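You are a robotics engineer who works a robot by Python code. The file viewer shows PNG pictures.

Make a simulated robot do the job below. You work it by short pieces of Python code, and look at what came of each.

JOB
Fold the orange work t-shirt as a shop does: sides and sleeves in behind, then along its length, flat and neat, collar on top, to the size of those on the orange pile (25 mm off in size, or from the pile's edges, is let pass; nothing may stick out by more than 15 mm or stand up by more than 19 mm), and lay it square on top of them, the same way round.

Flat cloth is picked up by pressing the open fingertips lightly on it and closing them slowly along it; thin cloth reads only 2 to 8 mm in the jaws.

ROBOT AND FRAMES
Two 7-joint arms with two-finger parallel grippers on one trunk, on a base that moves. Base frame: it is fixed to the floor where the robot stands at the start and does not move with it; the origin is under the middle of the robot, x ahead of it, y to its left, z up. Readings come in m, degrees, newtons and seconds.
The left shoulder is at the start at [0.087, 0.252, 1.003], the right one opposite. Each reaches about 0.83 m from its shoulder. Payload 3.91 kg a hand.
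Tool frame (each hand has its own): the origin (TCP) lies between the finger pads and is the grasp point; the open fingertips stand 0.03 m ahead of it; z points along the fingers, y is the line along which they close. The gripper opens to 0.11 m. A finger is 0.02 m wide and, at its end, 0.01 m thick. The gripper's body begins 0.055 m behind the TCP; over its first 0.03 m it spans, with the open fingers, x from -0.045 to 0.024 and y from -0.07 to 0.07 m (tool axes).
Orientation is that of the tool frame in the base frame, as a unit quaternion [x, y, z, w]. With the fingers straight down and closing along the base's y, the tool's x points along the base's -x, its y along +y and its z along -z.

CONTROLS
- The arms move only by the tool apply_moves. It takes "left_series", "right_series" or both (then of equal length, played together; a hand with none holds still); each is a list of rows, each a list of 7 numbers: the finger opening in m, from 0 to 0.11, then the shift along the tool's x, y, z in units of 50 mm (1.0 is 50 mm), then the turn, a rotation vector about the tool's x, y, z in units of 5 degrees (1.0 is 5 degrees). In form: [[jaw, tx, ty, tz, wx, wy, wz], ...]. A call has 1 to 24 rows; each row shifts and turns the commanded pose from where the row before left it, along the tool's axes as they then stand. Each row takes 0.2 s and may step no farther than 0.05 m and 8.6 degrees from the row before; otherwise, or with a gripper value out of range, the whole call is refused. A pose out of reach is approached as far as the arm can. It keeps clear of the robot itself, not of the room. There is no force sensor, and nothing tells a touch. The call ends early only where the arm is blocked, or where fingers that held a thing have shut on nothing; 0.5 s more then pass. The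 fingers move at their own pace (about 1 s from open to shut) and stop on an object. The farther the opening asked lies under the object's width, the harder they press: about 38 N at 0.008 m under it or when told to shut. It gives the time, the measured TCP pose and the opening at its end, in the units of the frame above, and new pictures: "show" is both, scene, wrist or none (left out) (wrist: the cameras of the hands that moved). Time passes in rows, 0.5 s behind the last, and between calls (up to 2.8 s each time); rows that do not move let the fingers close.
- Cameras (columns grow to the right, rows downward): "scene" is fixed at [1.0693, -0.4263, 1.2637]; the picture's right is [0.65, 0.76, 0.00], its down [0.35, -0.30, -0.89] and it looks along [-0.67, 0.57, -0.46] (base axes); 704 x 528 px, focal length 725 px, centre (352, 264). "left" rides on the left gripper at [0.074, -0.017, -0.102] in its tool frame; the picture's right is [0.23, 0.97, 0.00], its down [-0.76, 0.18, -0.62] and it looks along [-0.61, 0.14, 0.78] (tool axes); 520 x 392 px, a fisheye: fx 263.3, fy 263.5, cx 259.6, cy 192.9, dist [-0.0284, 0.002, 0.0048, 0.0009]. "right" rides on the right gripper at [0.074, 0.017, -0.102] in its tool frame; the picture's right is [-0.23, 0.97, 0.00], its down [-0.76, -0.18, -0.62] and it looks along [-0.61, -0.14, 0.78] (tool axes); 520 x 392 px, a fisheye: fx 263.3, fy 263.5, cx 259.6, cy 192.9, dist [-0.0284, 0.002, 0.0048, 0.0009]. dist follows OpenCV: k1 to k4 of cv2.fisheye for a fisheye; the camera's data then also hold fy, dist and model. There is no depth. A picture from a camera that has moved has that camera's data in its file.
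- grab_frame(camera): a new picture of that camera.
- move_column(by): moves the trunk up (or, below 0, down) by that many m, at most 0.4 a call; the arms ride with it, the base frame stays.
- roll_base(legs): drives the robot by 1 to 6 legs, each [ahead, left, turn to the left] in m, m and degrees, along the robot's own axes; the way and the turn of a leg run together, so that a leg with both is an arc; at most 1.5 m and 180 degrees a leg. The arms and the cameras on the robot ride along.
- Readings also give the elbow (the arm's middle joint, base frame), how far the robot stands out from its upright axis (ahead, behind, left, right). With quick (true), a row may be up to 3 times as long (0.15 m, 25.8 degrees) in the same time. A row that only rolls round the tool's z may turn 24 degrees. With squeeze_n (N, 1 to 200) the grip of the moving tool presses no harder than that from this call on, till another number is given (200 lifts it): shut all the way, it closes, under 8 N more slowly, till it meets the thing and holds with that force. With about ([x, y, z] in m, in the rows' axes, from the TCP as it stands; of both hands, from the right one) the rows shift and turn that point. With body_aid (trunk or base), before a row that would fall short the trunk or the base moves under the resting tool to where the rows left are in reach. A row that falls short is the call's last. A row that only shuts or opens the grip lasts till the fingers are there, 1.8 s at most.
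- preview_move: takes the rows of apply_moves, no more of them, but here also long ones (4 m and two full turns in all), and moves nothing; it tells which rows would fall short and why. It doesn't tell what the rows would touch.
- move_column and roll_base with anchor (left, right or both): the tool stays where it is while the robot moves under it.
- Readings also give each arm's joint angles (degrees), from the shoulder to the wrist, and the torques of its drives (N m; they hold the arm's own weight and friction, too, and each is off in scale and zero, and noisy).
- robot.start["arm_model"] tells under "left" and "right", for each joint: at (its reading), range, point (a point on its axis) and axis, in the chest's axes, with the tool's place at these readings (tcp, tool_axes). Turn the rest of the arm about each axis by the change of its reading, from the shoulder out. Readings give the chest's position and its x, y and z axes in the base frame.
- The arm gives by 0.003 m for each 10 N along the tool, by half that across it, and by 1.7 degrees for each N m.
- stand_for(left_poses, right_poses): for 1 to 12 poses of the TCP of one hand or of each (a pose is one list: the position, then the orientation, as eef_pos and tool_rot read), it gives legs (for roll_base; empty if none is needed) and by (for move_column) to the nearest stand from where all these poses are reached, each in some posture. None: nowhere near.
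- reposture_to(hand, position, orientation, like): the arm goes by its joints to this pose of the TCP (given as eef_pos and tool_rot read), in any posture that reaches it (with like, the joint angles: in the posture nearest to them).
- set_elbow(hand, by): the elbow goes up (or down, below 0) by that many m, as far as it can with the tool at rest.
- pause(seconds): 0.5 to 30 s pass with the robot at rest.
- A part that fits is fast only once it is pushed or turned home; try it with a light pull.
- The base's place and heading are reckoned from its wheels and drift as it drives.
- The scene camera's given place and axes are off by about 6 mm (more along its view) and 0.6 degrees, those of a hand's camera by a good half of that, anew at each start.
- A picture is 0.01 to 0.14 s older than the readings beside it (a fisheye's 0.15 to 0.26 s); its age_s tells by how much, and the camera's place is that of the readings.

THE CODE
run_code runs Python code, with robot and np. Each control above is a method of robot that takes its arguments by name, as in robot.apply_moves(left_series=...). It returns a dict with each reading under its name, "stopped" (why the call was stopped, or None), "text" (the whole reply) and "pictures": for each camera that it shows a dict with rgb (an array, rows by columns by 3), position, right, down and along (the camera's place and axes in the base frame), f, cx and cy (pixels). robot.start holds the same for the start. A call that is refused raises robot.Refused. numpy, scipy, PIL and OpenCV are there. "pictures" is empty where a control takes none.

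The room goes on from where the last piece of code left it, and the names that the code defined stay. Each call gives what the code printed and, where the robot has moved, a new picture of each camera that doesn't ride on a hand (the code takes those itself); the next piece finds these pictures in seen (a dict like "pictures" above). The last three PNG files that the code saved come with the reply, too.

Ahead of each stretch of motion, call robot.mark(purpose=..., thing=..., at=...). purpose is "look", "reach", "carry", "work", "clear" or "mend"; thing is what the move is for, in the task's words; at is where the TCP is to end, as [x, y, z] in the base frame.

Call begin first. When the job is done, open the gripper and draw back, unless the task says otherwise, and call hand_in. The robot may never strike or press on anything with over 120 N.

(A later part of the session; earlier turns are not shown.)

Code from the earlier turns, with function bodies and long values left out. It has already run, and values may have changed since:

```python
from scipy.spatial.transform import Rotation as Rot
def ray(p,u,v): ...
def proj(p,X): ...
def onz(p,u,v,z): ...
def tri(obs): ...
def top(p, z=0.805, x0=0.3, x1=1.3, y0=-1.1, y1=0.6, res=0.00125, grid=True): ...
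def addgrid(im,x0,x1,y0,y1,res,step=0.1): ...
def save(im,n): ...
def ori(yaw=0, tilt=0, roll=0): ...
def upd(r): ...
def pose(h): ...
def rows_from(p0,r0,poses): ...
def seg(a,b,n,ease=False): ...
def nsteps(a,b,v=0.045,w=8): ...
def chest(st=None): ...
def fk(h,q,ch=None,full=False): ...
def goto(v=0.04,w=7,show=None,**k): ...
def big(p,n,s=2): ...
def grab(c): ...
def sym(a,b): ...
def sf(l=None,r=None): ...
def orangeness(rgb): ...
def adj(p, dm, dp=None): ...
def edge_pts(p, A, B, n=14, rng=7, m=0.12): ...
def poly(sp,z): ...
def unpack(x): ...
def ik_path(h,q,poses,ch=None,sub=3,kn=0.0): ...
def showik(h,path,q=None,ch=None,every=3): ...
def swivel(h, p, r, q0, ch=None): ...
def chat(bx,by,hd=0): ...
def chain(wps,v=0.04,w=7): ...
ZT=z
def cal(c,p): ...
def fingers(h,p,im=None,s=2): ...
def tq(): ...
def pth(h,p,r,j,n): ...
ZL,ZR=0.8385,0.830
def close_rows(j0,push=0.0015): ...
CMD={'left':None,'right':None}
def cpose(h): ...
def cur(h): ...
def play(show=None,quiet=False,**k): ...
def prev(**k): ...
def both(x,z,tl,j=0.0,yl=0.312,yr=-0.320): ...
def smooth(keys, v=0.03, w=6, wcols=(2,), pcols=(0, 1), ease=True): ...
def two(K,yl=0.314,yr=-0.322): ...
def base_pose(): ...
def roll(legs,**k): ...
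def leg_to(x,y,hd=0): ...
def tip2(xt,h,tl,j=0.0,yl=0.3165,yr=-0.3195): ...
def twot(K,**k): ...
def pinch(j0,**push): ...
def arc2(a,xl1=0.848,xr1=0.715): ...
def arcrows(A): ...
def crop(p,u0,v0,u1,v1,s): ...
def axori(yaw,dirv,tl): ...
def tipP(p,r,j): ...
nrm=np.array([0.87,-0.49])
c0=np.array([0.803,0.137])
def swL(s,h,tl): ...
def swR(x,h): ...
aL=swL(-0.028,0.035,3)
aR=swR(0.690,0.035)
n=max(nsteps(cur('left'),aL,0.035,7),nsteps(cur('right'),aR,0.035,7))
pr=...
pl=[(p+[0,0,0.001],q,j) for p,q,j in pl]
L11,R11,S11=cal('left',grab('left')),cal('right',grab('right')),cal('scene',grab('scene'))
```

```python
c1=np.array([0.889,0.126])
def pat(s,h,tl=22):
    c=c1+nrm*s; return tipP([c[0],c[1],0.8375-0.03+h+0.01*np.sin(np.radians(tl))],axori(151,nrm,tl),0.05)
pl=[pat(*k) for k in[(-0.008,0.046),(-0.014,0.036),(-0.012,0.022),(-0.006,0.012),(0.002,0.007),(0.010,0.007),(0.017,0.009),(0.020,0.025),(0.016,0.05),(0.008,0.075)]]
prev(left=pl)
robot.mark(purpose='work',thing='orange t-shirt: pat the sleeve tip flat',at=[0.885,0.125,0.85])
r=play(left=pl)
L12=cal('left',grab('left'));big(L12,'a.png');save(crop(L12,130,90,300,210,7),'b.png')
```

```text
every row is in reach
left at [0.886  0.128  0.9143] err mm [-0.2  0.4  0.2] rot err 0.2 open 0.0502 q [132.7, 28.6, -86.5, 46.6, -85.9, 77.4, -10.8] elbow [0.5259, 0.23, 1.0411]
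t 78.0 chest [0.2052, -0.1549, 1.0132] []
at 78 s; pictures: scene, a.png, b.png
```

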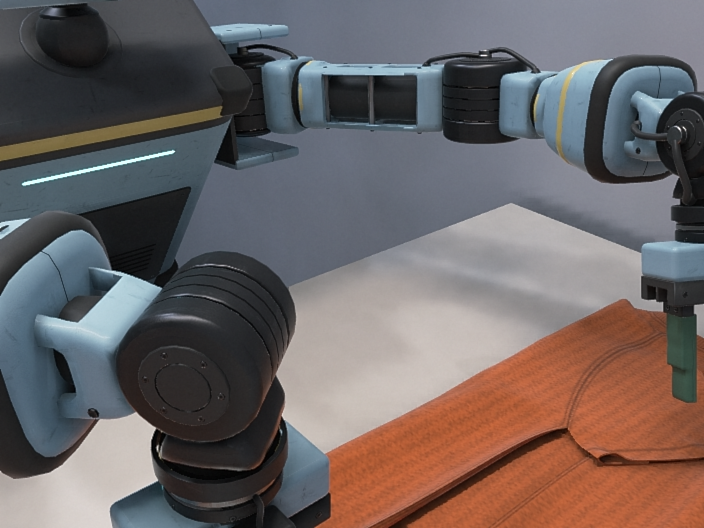

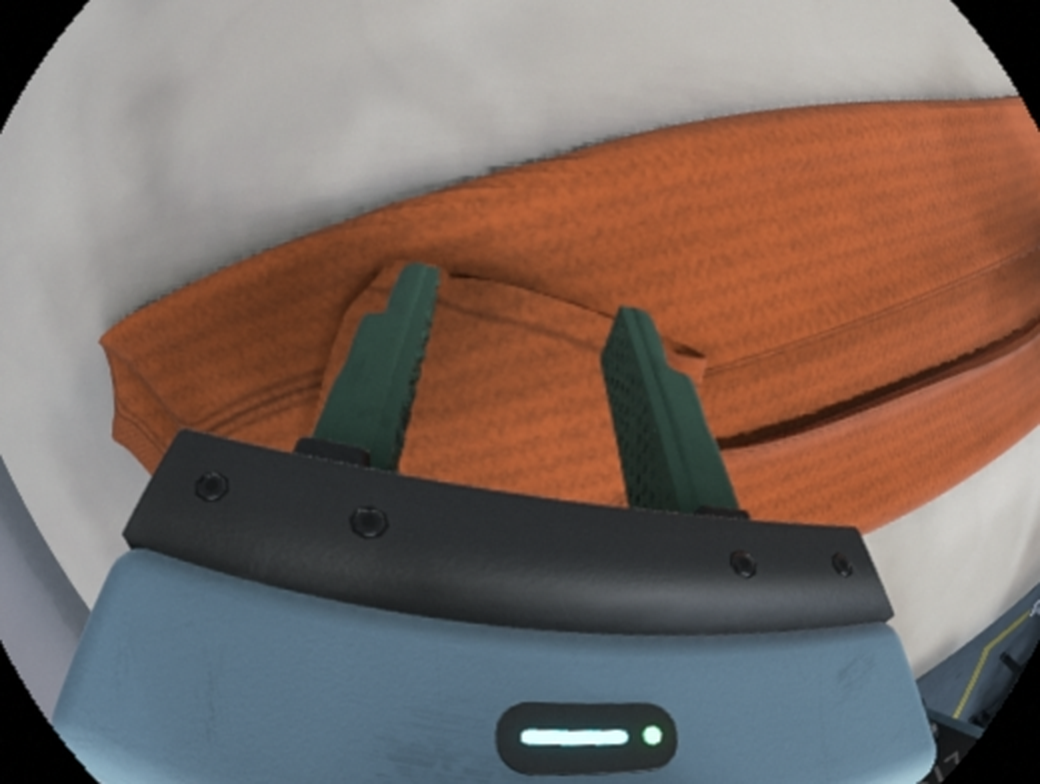

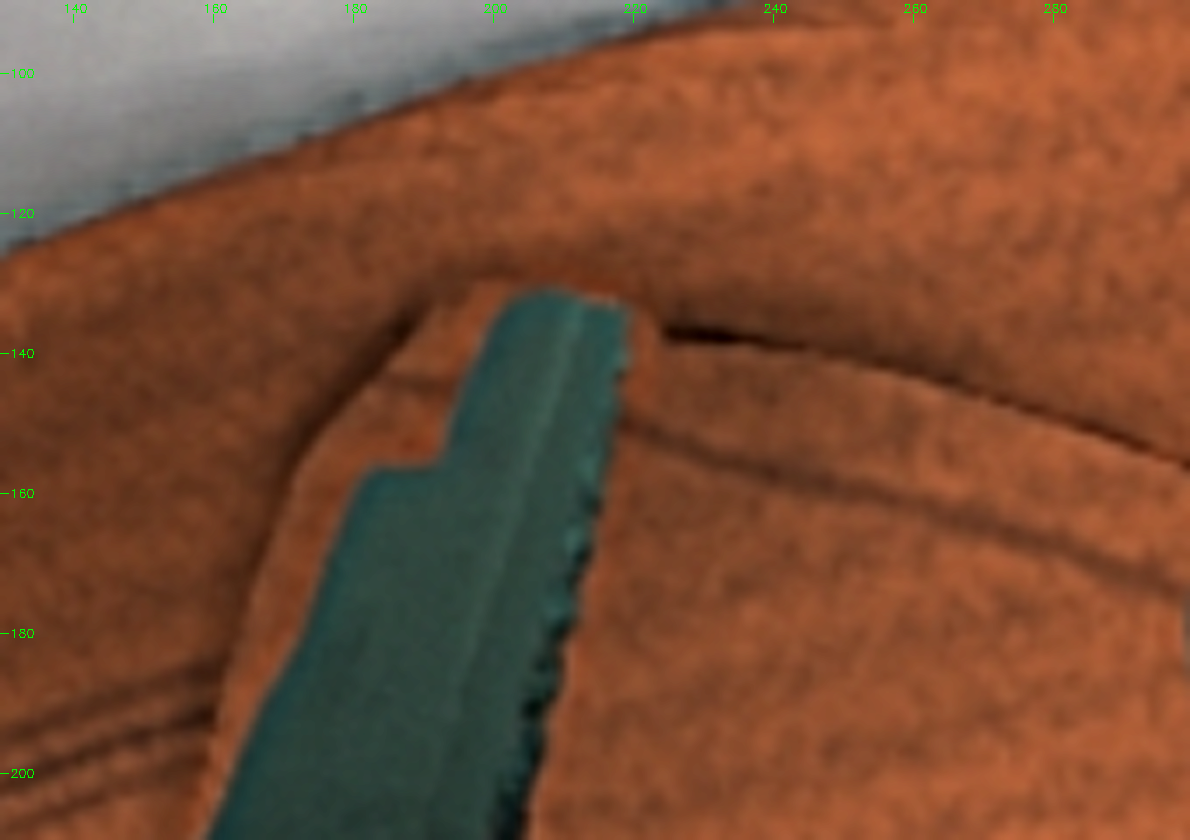

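```python
for y2 in(-0.06,-0.10):
  for zt,rl in[(None,0),(1.10,0),(1.10,-30),(1.10,30),(1.17,-30)]:
    l=[([0.918,-0.305,0.838],ori(180)),([0.918,y2,0.845],ori(180))]
    rr_=[([0.715,-0.305,0.838],ori(0)),([0.715,y2,0.845],ori(0))]
    if zt: l.append(([0.918,-0.31,zt],ori(180,0,rl)));rr_.append(([0.715,-0.31,zt],ori(0,0,rl)))
    print(y2,zt,rl,sf(l,rr_))
print('R far')
for y2 in(-0.06,):
  for zt,rl in[(None,0),(1.10,0),(1.10,30)]:
    l=[([0.715,-0.305,0.838],ori(0)),([0.715,y2,0.845],ori(0))]
    rr_=[([0.918,-0.305,0.838],ori(180)),([0.918,y2,0.845],ori(180))]
    if zt: l.append(([0.715,-0.31,zt],ori(0,0,rl)));rr_.append(([0.918,-0.31,zt],ori(180,0,rl)))
    print(y2,zt,rl,sf(l,rr_))
```

```text
-0.06 None 0 legs: [[0.225, -0.075, 0.0]] by: 0.1
-0.06 1.1 0 legs: None by: None
-0.06 1.1 -30 legs: [[0.225, -0.075, 0.0]] by: 0.1
-0.06 1.1 30 legs: None by: None
-0.06 1.17 -30 legs: [[0.225, -0.075, 0.0]] by: 0.1
-0.1 None 0 legs: [[0.225, -0.075, 0.0]] by: 0.1
-0.1 1.1 0 legs: None by: None
-0.1 1.1 -30 legs: [[0.225, -0.075, 0.0]] by: 0.1
-0.1 1.1 30 legs: None by: None
-0.1 1.17 -30 legs: [[0.225, -0.075, 0.0]] by: 0.1
R far
-0.06 None 0 legs: [[0.225, 0.0, 0.0]] by: 0.1
-0.06 1.1 0 legs: None by: None
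-0.06 1.1 30 legs: None by: None
at 78 s; pictures: scene
```

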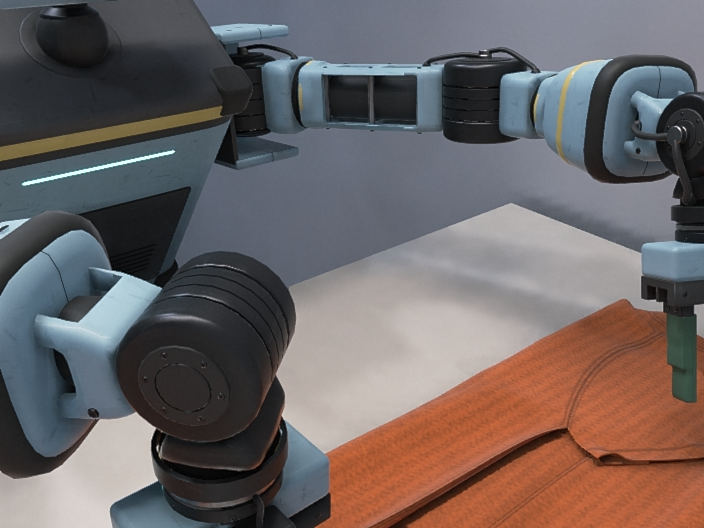

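```python
robot.mark(purpose='reach',thing='orange t-shirt, both hem corners',at=[0.918,-0.305,0.84])
r=upd(robot.move_column(by=0.1));CMD['left']=CMD['right']=None
print(r['text'])
b=base_pose(); off=np.array([0.358-b[0],-0.232-b[1],0])
gl=(np.array([0.918,-0.295,0.93])-off,ori(180),0.052); gr=(np.array([0.712,-0.295,0.93])-off,ori(0),0.052)
n=max(nsteps(cur('left'),gl,0.035,7),nsteps(cur('right'),gr,0.035,7));print(n)
pl=seg(cur('left'),gl,n,True);pr=seg(cur('right'),gr,n,True)
prev(left=pl,right=pr)
showik('left',pl,every=4);showik('right',pr,every=4)
```

```text
t: 79.8
left_eef_pos: [0.8856, 0.1281, 1.0131]
left_tool_rot: [0.95, -0.245, 0.187, 0.046]
left_opening: 0.0502
left_joint angles: [124.6, 23.1, -77.9, 36.4, -92.9, 80.4, -15.9]
left_joint torques: [21.54, -0.3, 4.91, 0.88, 0.03, -0.26, -0.04]
left_elbow: [0.522, 0.2009, 1.1309]
right_eef_pos: [0.8029, -0.2963, 0.9684]
right_tool_rot: [-0.002, 1.0, 0.0, 0.001]
right_opening: 0.0433
right_joint angles: [123.0, 12.1, -83.4, 47.3, -92.7, 97.3, -145.0]
right_joint torques: [21.67, -0.82, 5.2, 1.25, 0.03, 0.18, 0.13]
right_elbow: [0.536, -0.448, 1.1202]
trunk travel left (down, up): [-0.361, 0.154]
robot x, y, heading: [0.1332, -0.1567, -0.1]
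stands out: [0.8, 0.3, 0.42, 0.36]
chest position: [0.1883, -0.1546, 1.1082]
chest axes: [[0.8671, -0.0009, -0.4982], [0.001, 1.0, -0.0001], [0.4982, -0.0004, 0.8671]]
12
every row is in reach
left 0 [0.876 0.11  1.009] [124.  25. -79.  43. -94.  81.  -9.] elbow [0.52  0.209 1.127] err 0.0001
left 4 [ 0.809 -0.01   0.98 ] [123.  22. -82.  64. -96.  86.  25.] elbow [0.526 0.192 1.118] err 0.0
left 8 [ 0.732 -0.149  0.947] [121.   7. -85.  67. -94.  92.  54.] elbow [0.54  0.106 1.107] err 0.0001
left 11 [ 0.693 -0.22   0.93 ] [120.  -4. -85.  61. -93.  94.  65.] elbow [0.536 0.045 1.099] err 0.0
right 0 [ 0.787 -0.292  0.966] [ 122.   15.  -83.   55.  -92.   98. -140.] elbow [ 0.534 -0.466  1.117] err 0.0002
right 4 [ 0.678 -0.266  0.953] [ 120.   26.  -82.   90.  -90.   98. -116.] elbow [ 0.517 -0.527  1.101] err 0.0
right 8 [ 0.551 -0.235  0.938] [118.  28. -82. 117. -89.  97. -92.] elbow [ 0.512 -0.539  1.09 ] err 0.0
right 11 [ 0.487 -0.22   0.93 ] [117.  26. -83. 127. -89.  96. -79.] elbow [ 0.518 -0.525  1.086] err 0.0
at 80 s; pictures: scene
```

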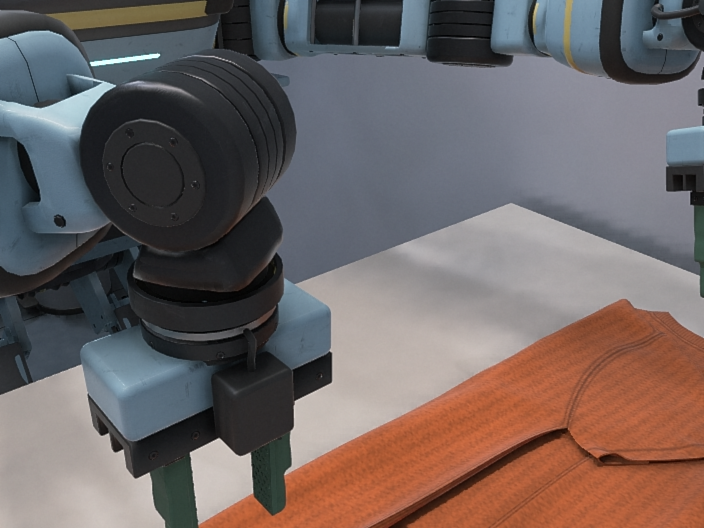

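```python
r=play(left=pl,right=pr)
r=roll([leg_to(0.358,-0.232,0)])
L13,R13=cal('left',grab('left')),cal('right',grab('right'))
big(L13,'a.png');big(R13,'b.png')
save(np.hstack([top(L13,ZT+0.004,0.62,1.02,-0.5,-0.1,0.0006),top(R13,ZT+0.004,0.62,1.02,-0.5,-0.1,0.0006)]),'c.png')
```

```text
left at [ 0.6928 -0.2202  0.9331] err mm [-0.4 -0.5  3.1] rot err 0.4 open 0.0502 q [120.9, -3.7, -85.8, 61.2, -91.0, 93.8, 64.9] elbow [0.5361, 0.0461, 1.1019]
right at [ 0.4875 -0.2186  0.9317] err mm [0.3 1.1 1.7] rot err 0.4 open 0.0524 q [117.6, 25.7, -82.5, 127.1, -87.9, 96.2, -78.3] elbow [0.5179, -0.5251, 1.0859]
t 82.8 chest [0.1884, -0.155, 1.1054] []
roll None [0.3652, -0.2325, -0.2] [0.9221, -0.2986, 0.9331] [0.7171, -0.2977, 0.9316] 0.0502 0.0524 t 85.0 out [0.66, 0.3, 0.31, 0.43]
at 85 s; pictures: scene, a.png, b.png, c.png
```

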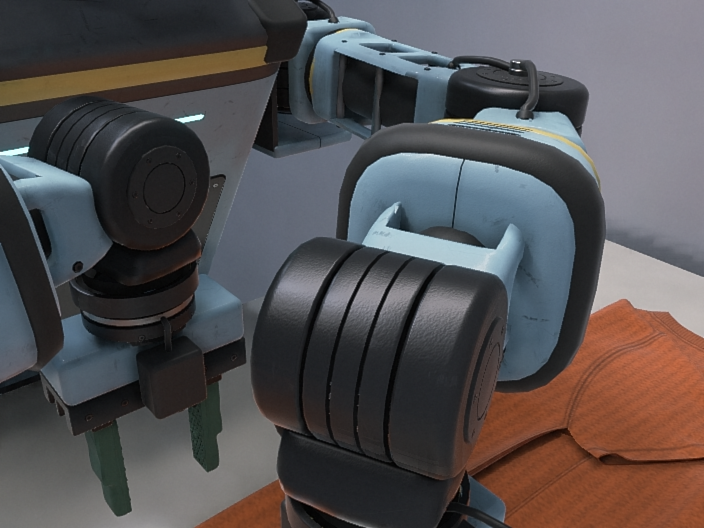

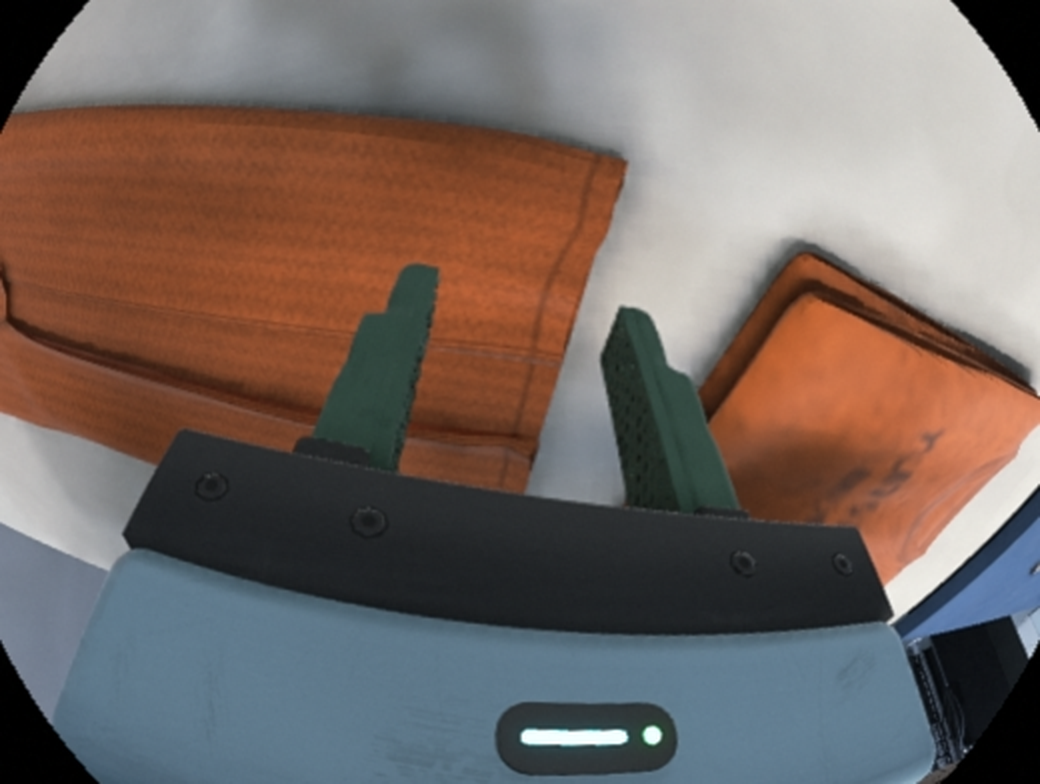

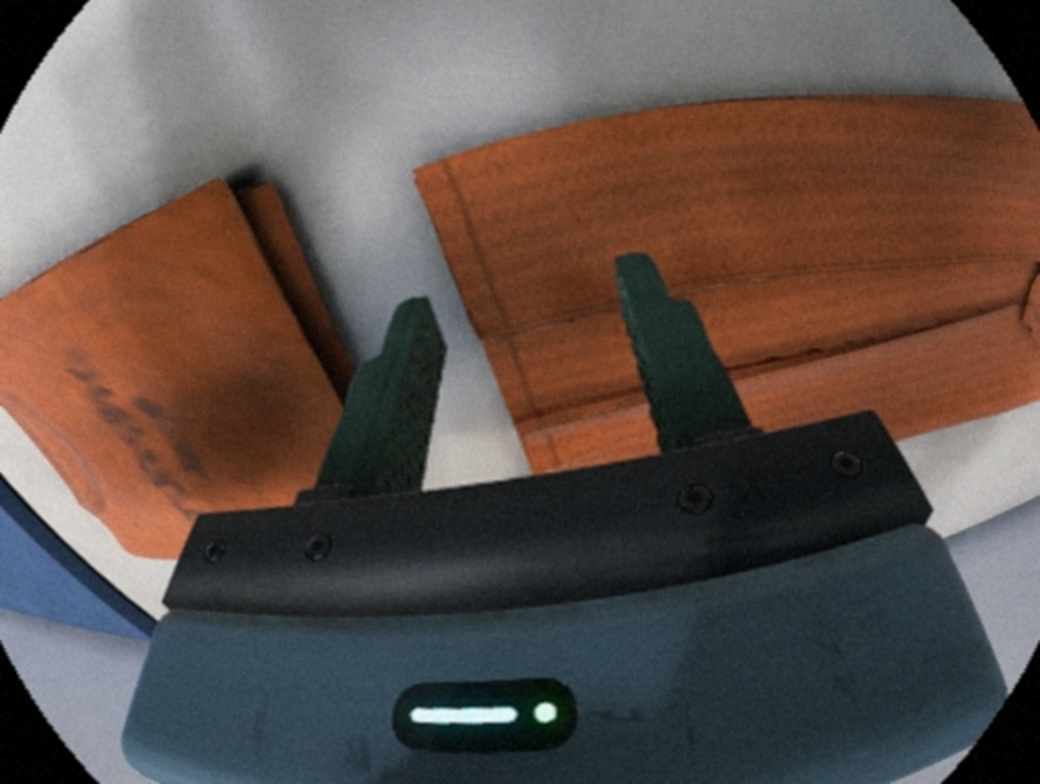

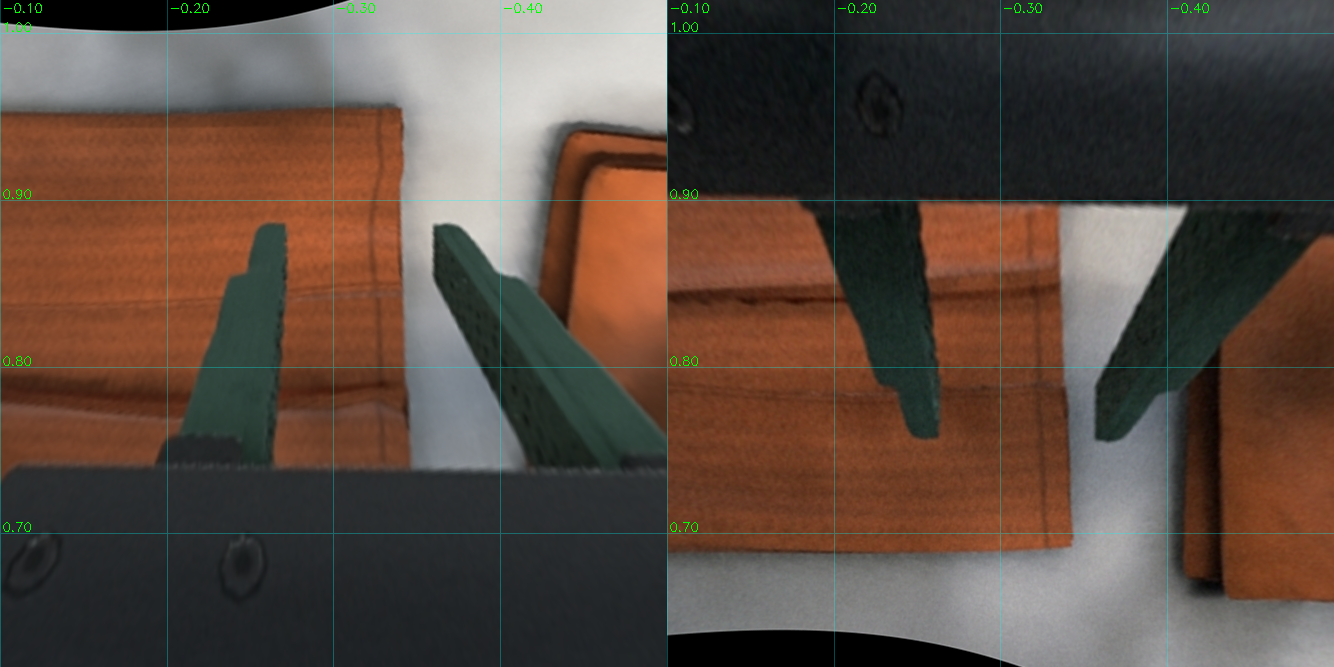

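```python
XL,XR=0.928,0.718
def tand(y,h,rl,j=0.0,xl=None,xr=None,dy=0.0):
    return (tipP([XL if xl is None else xl,y,ZL-0.03+h],ori(180,0,rl),j),tipP([XR if xr is None else xr,y-0.002+dy,ZR-0.03+h],ori(0,0,rl),j))
def tands(K,**k):
    B=[tand(*row,**k) for row in K]; return dict(left=[b[0] for b in B],right=[b[1] for b in B])
K=np.r_[[(-0.3065,0.0,0)],smooth([(-0.3065,0,0),(-0.312,0.10,-8),(-0.325,0.22,-24),(-0.315,0.265,-28),(-0.27,0.23,-24),(-0.17,0.125,-12),(-0.065,0.015,0)],v=0.04,w=7)]
print(len(K));prev(**tands(K))
a=tands(K)
for h in a: showik(h,a[h],every=3)
gl,gr=tand(-0.3065,0.001,0,0.055)
tq();r=goto(left=gl,right=gr,v=0.025);tq()
```

```text
19
every row is in reach
left 0 [ 0.928 -0.306  0.838] [113.  -6. -91.  56. -96.  86.  63.] elbow [ 0.76  -0.049  1.054] err 0.0
left 3 [ 0.928 -0.308  0.925] [119.  -2. -84.  62. -91.  89.  64.] elbow [ 0.767 -0.023  1.091] err 0.0
left 6 [ 0.928 -0.313  1.029] [123.   3. -74.  66. -85.  88.  64.] elbow [0.768 0.005 1.123] err 0.0
left 9 [ 0.928 -0.268  1.075] [125.  10. -69.  71. -81.  90.  64.] elbow [0.766 0.05  1.134] err 0.0
left 12 [ 0.928 -0.19   0.993] [119.  20. -75.  82. -85.  91.  62.] elbow [0.758 0.106 1.1  ] err 0.0
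left 15 [ 0.928 -0.121  0.916] [115.  28. -81.  87. -92.  91.  59.] elbow [0.744 0.146 1.072] err 0.0
left 18 [ 0.928 -0.065  0.854] [111.  32. -86.  88. -98.  89.  56.] elbow [0.73  0.171 1.052] err 0.0
right 0 [ 0.718 -0.308  0.83 ] [ 108.   28.  -93.  127. -104.   90.  -81.] elbow [ 0.735 -0.617  1.029] err 0.0001
right 3 [ 0.718 -0.31   0.916] [118.  24. -86. 126. -89. 100. -78.] elbow [ 0.751 -0.594  1.085] err 0.0
right 6 [ 0.718 -0.315  1.021] [136.  17. -86. 118. -68. 110. -78.] elbow [ 0.748 -0.555  1.189] err 0.0
right 9 [ 0.718 -0.27   1.067] [152.   7. -95. 106. -57. 106. -85.] elbow [ 0.72  -0.497  1.27 ] err 0.0
right 12 [ 0.718 -0.192  0.985] [144.  -2. -98. 102. -66.  93. -81.] elbow [ 0.741 -0.444  1.224] err 0.0
right 15 [ 0.718 -0.123  0.907] [ 135.  -10. -102.   95.  -75.   81.  -79.] elbow [ 0.748 -0.398  1.172] err 0.0
right 18 [ 0.718 -0.067  0.845] [ 127.  -17. -107.   86.  -82.   72.  -79.] elbow [ 0.744 -0.361  1.126] err 0.0
tq L [18.83, 0.8, 7.38, -0.52, -0.06, 0.1, 0.0] R [14.32, -0.92, 6.67, 0.78, 0.05, 0.04, 0.11]
left at [ 0.9278 -0.307   0.8405] err mm [-0.2 -0.5  1. ] rot err 0.2 open 0.0532 q [112.9, -6.4, -90.7, 55.9, -96.1, 86.1, 62.7] elbow [0.76, -0.0489, 1.0541]
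right at [ 0.7175 -0.308   0.8332] err mm [-0.5  0.5  2.2] rot err 0.0 open 0.0528 q [107.5, 28.1, -91.9, 126.6, -103.5, 90.4, -81.5] elbow [0.7348, -0.6161, 1.0282]
t 86.7 chest [0.4178, -0.2331, 1.1056] []
tq L [17.29, -0.48, 5.68, 0.45, -0.12, 0.08, 0.08] R [12.73, -0.87, 5.1, 1.7, -0.03, 0.08, 0.2]
at 87 s; pictures: scene
```

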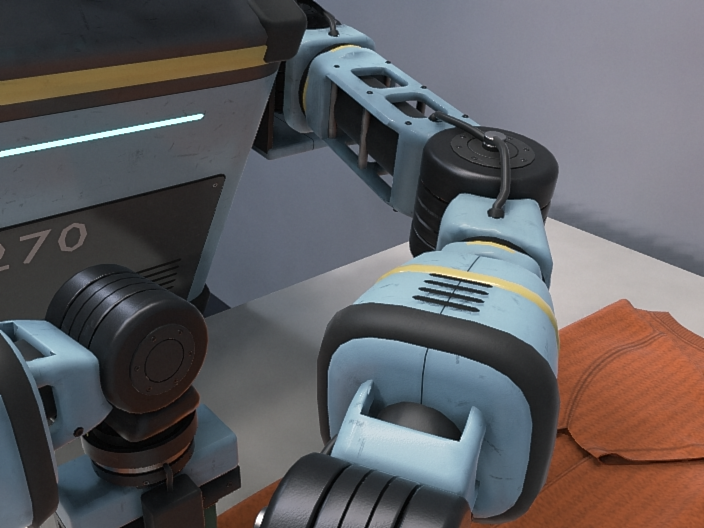

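```python
L14,R14=cal('left',grab('left')),cal('right',grab('right'))
r=pinch(0.053,left=0.003,right=0.0018);tq()
L15,R15=cal('left',grab('left')),cal('right',grab('right'))
save(np.hstack([crop(L14,150,60,400,240,3),crop(R14,130,60,380,240,3)]),'a.png')
big(L15,'b.png');big(R15,'c.png')
```

```text
left at [ 0.928  -0.3072  0.8406] err mm [ 0.  -0.7  4.1] rot err 0.2 open 0.008 q [112.8, -6.4, -90.6, 55.7, -96.0, 86.0, 62.3] elbow [0.76, -0.0489, 1.0541]
right at [ 0.7178 -0.3074  0.8326] err mm [-0.2  1.1  3.4] rot err 0.2 open 0.0068 q [107.4, 28.1, -91.8, 126.6, -103.7, 90.3, -81.5] elbow [0.7349, -0.6161, 1.0272]
t 94.2 chest [0.4168, -0.2332, 1.1057] []
tq L [15.22, -0.32, 4.63, -0.19, -0.23, 0.12, -0.03] R [10.86, -0.19, 3.37, 1.62, 0.02, 0.03, 0.16]
at 94 s; pictures: scene, a.png, b.png, c.png
```

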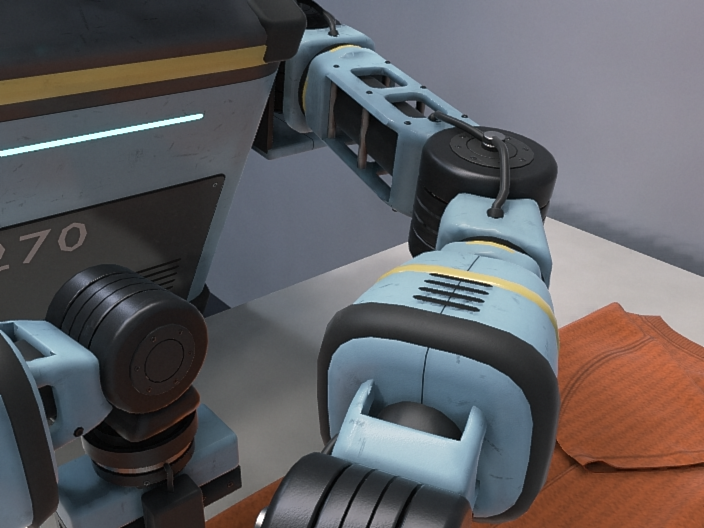

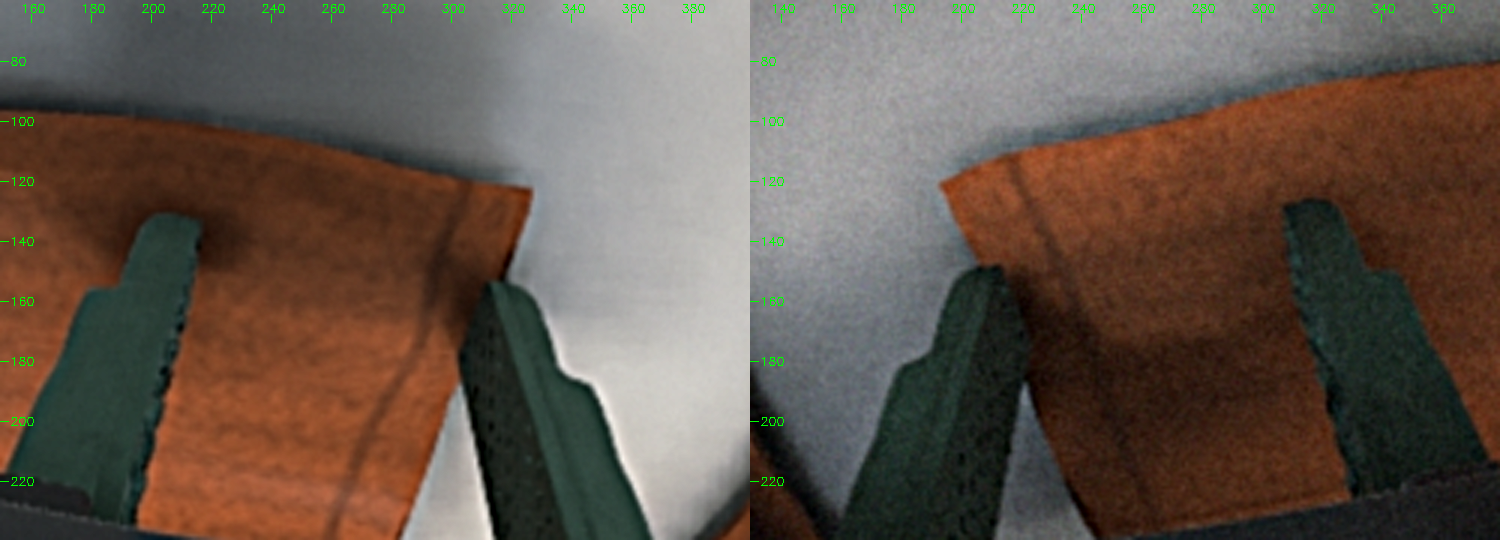

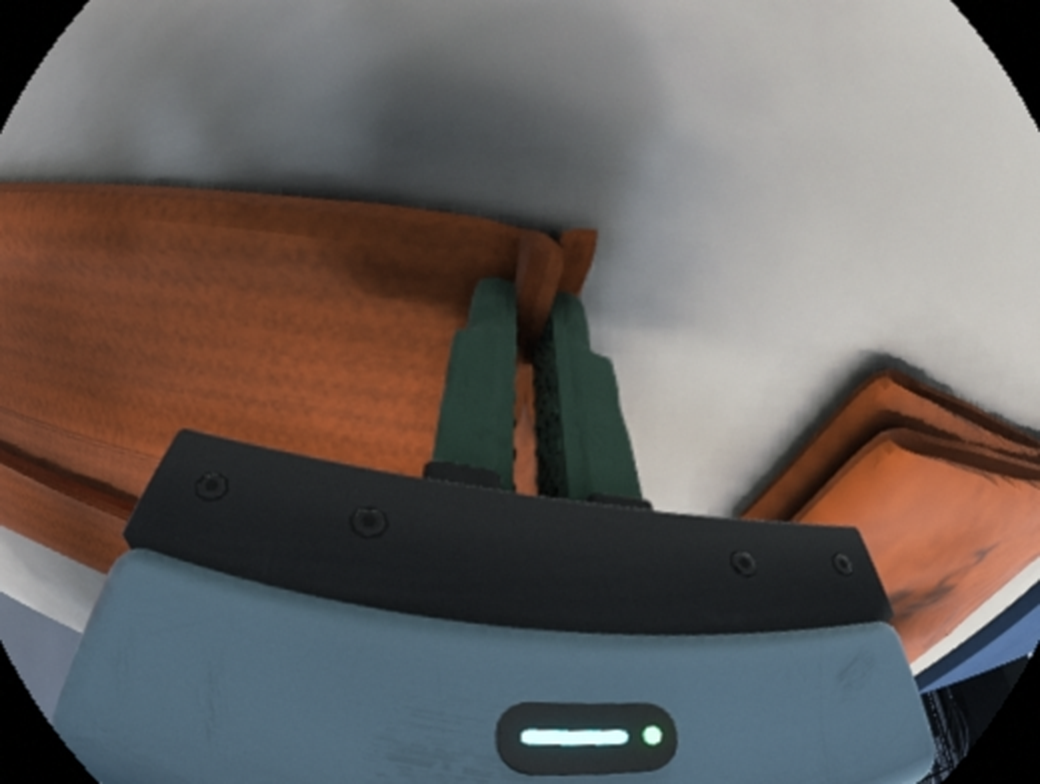

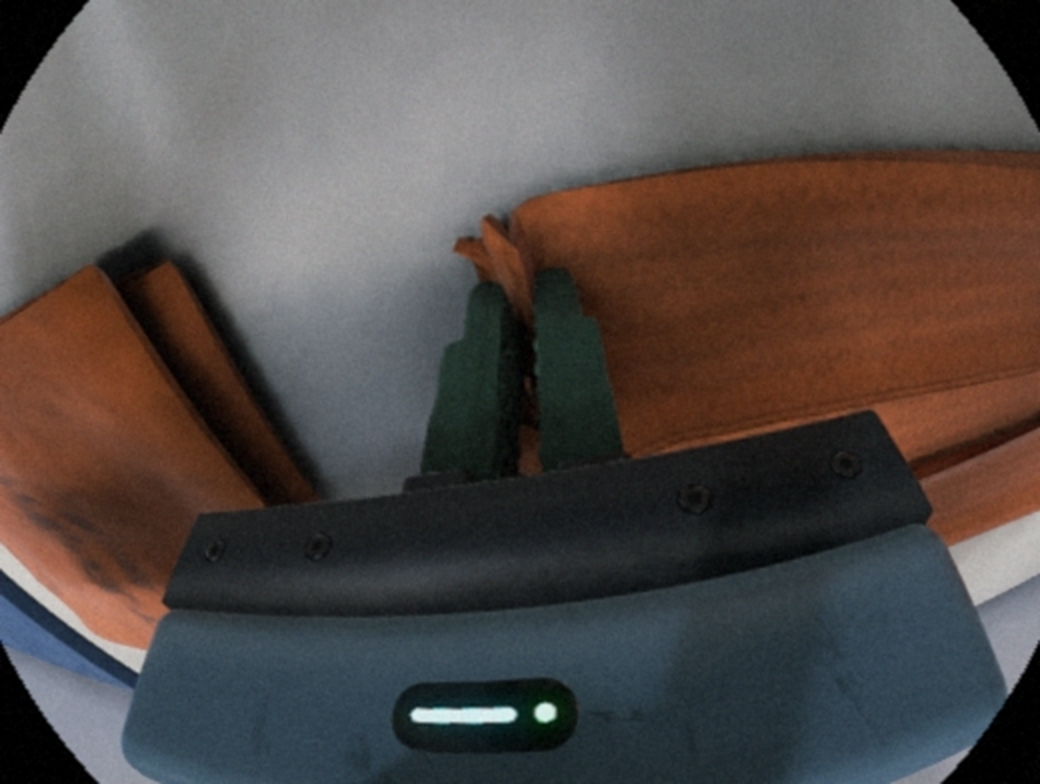

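```python
robot.mark(purpose='work',thing='orange t-shirt: fold it along its length, hem onto the shoulders',at=[0.928,-0.07,0.855])
K=smooth([(-0.3065,0,0),(-0.312,0.10,-8),(-0.322,0.20,-21),(-0.325,0.255,-27)],v=0.025,w=6)
r=play(**tands(K,xl=0.929,xr=0.717))
L16,R16,S16=cal('left',grab('left')),cal('right',grab('right')),cal('scene',grab('scene'))
big(L16,'a.png');big(R16,'b.png')
save(np.hstack([top(L16,ZT+0.004,0.6,1.05,-0.5,0.25,0.001),top(R16,ZT+0.004,0.6,1.05,-0.5,0.25,0.001)]),'c.png')
```

```text
left at [ 0.929  -0.3115  1.0903] err mm [ 0.  -0.1  0.1] rot err 0.1 open 0.0072 q [126.8, 3.6, -69.2, 64.3, -80.7, 88.0, 63.8] elbow [0.766, 0.0108, 1.1461]
right at [ 0.7169 -0.3132  1.0815] err mm [-0.1  0.2 -0.2] rot err 0.2 open 0.0061 q [151.8, 13.7, -93.0, 110.9, -56.9, 110.7, -85.2] elbow [0.717, -0.5351, 1.2691]
t 97.1 chest [0.4179, -0.2334, 1.1059] []
at 98 s; pictures: scene, a.png, b.png, c.png
```

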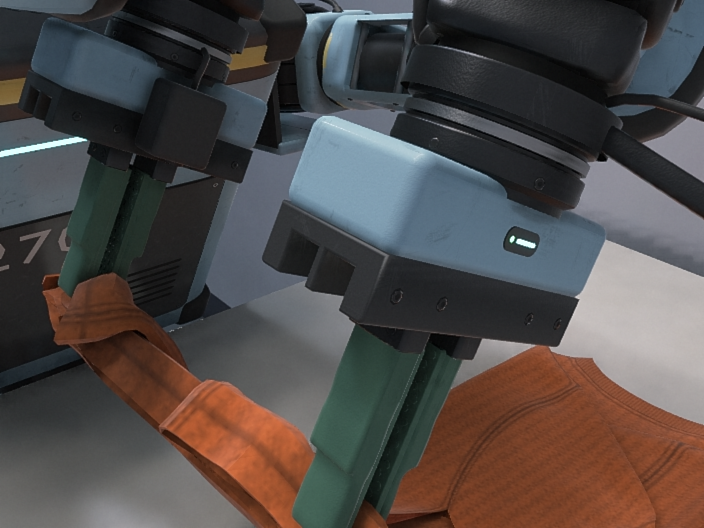

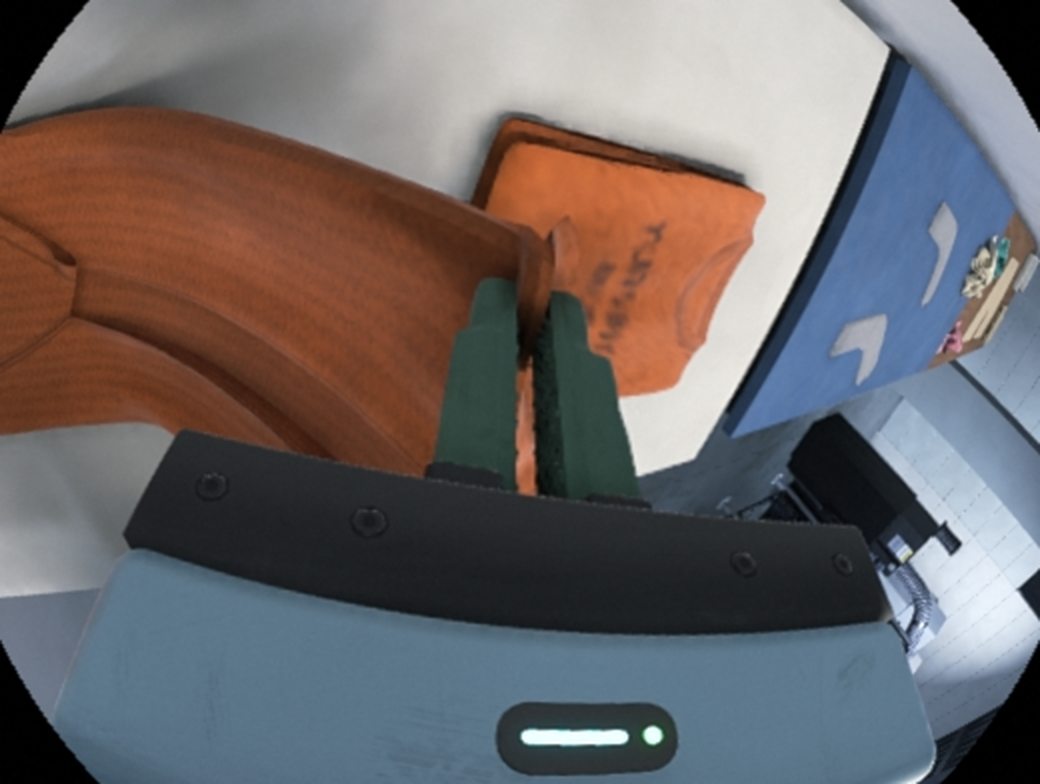

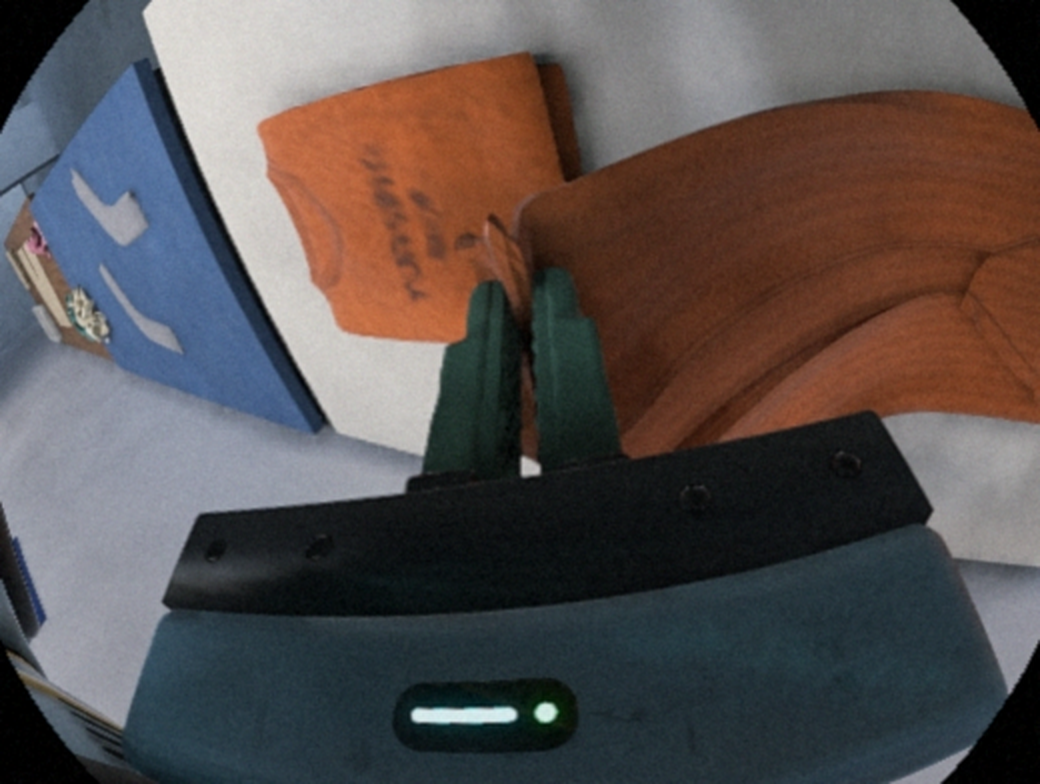

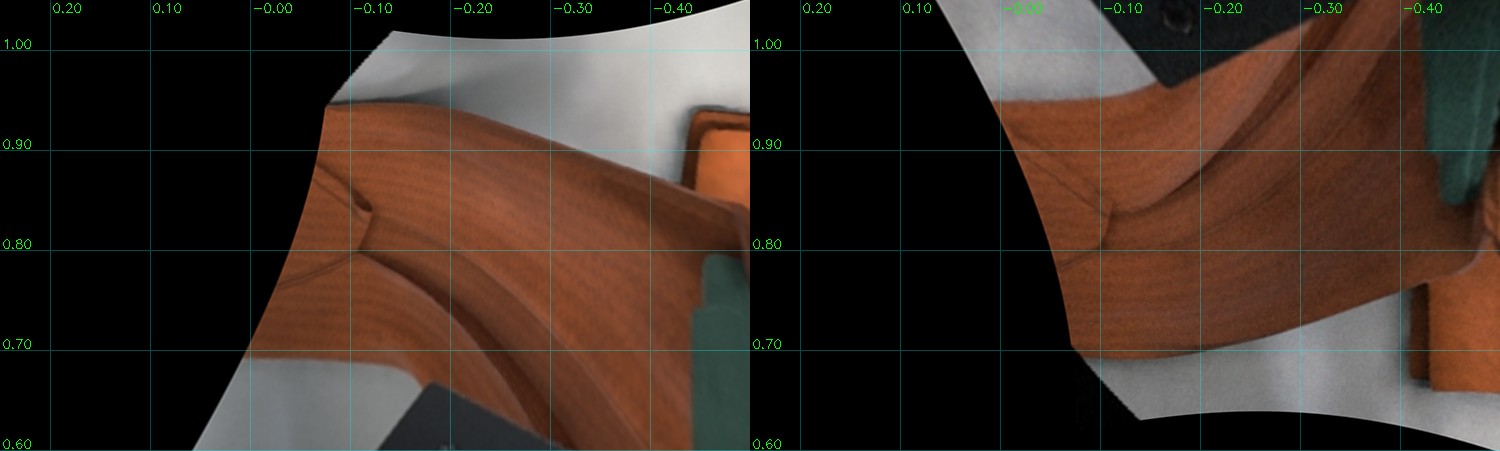

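```python
save(crop(S16,480,320,704,460,6),'a.png')
save(top(S16,ZT+0.004,0.6,1.05,-0.2,0.3,0.0006),'b.png')
print(onz(S16,591,358,ZT+.002),onz(S16,545,346,ZT+.012))
print('armpit scene',onz(S16,447,511,ZT+.012),'L',onz(L16,37,158,ZT+.012),'R',onz(R16,494,127,ZT+.012))
```

```text
[0.7449281  0.20089456 0.80556326] [0.70677976 0.16702729 0.81556326]
armpit scene [ 0.802187   -0.09150066  0.81556326] L [ 0.80138252 -0.11380234  0.81556326] R [ 0.79785995 -0.10047764  0.81556326]
at 98 s; pictures: a.png, b.png
```

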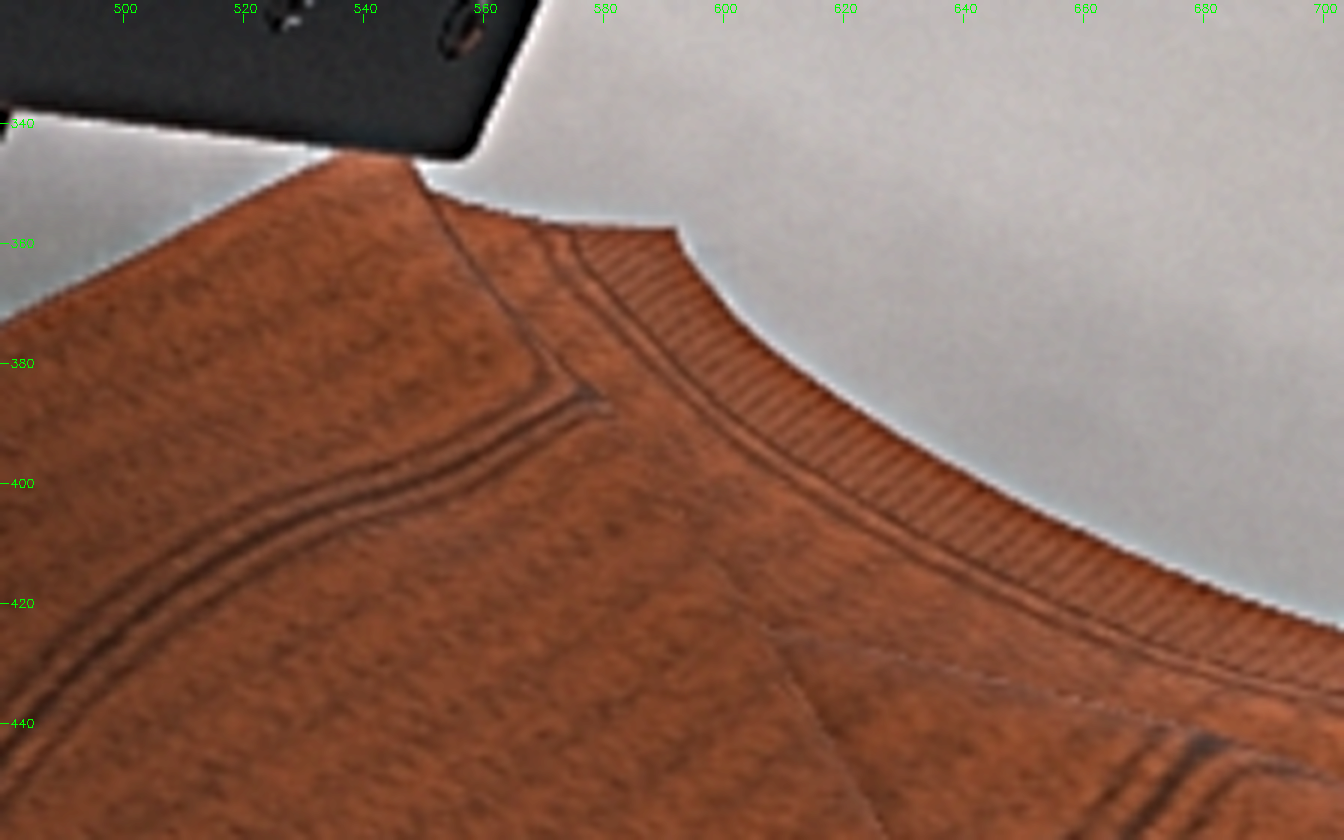

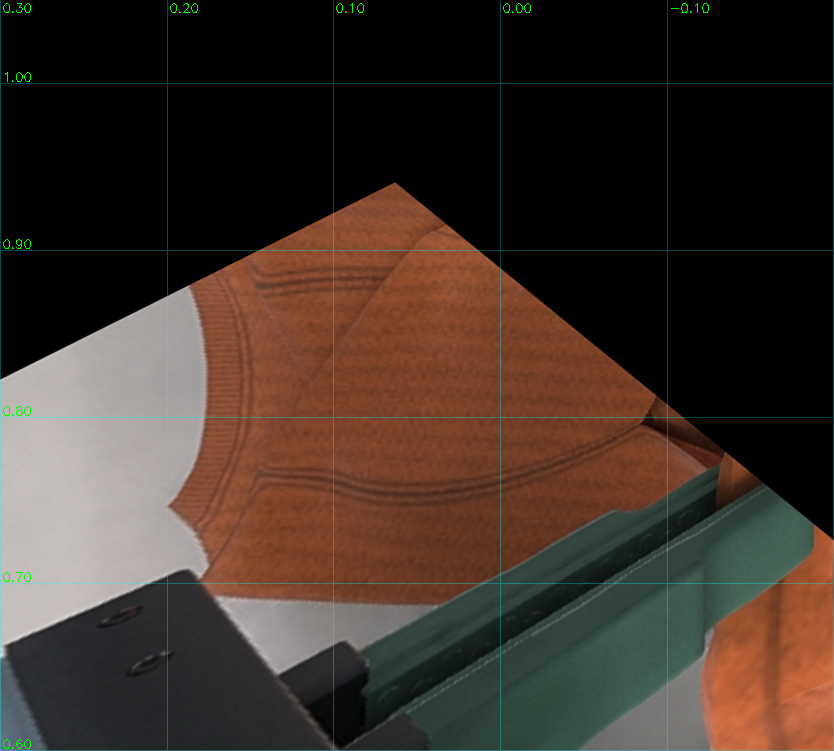

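```python
r=roll([leg_to(0.365,-0.052,-0.2)])
L17,R17,S17=cal('left',grab('left')),cal('right',grab('right')),cal('scene',grab('scene'))
big(L17,'a.png');big(R17,'b.png')
save(np.hstack([top(L17,ZT+0.004,0.6,1.05,-0.4,0.3,0.001),top(R17,ZT+0.004,0.6,1.05,-0.4,0.3,0.001)]),'c.png')
```

```text
roll None [0.3624, -0.0474, -0.3] [0.9272, -0.1276, 1.09] [0.7158, -0.129, 1.0816] 0.0072 0.0061 t 100.0 out [0.67, 0.3, 0.32, 0.36]
at 100 s; pictures: scene, a.png, b.png, c.png
```

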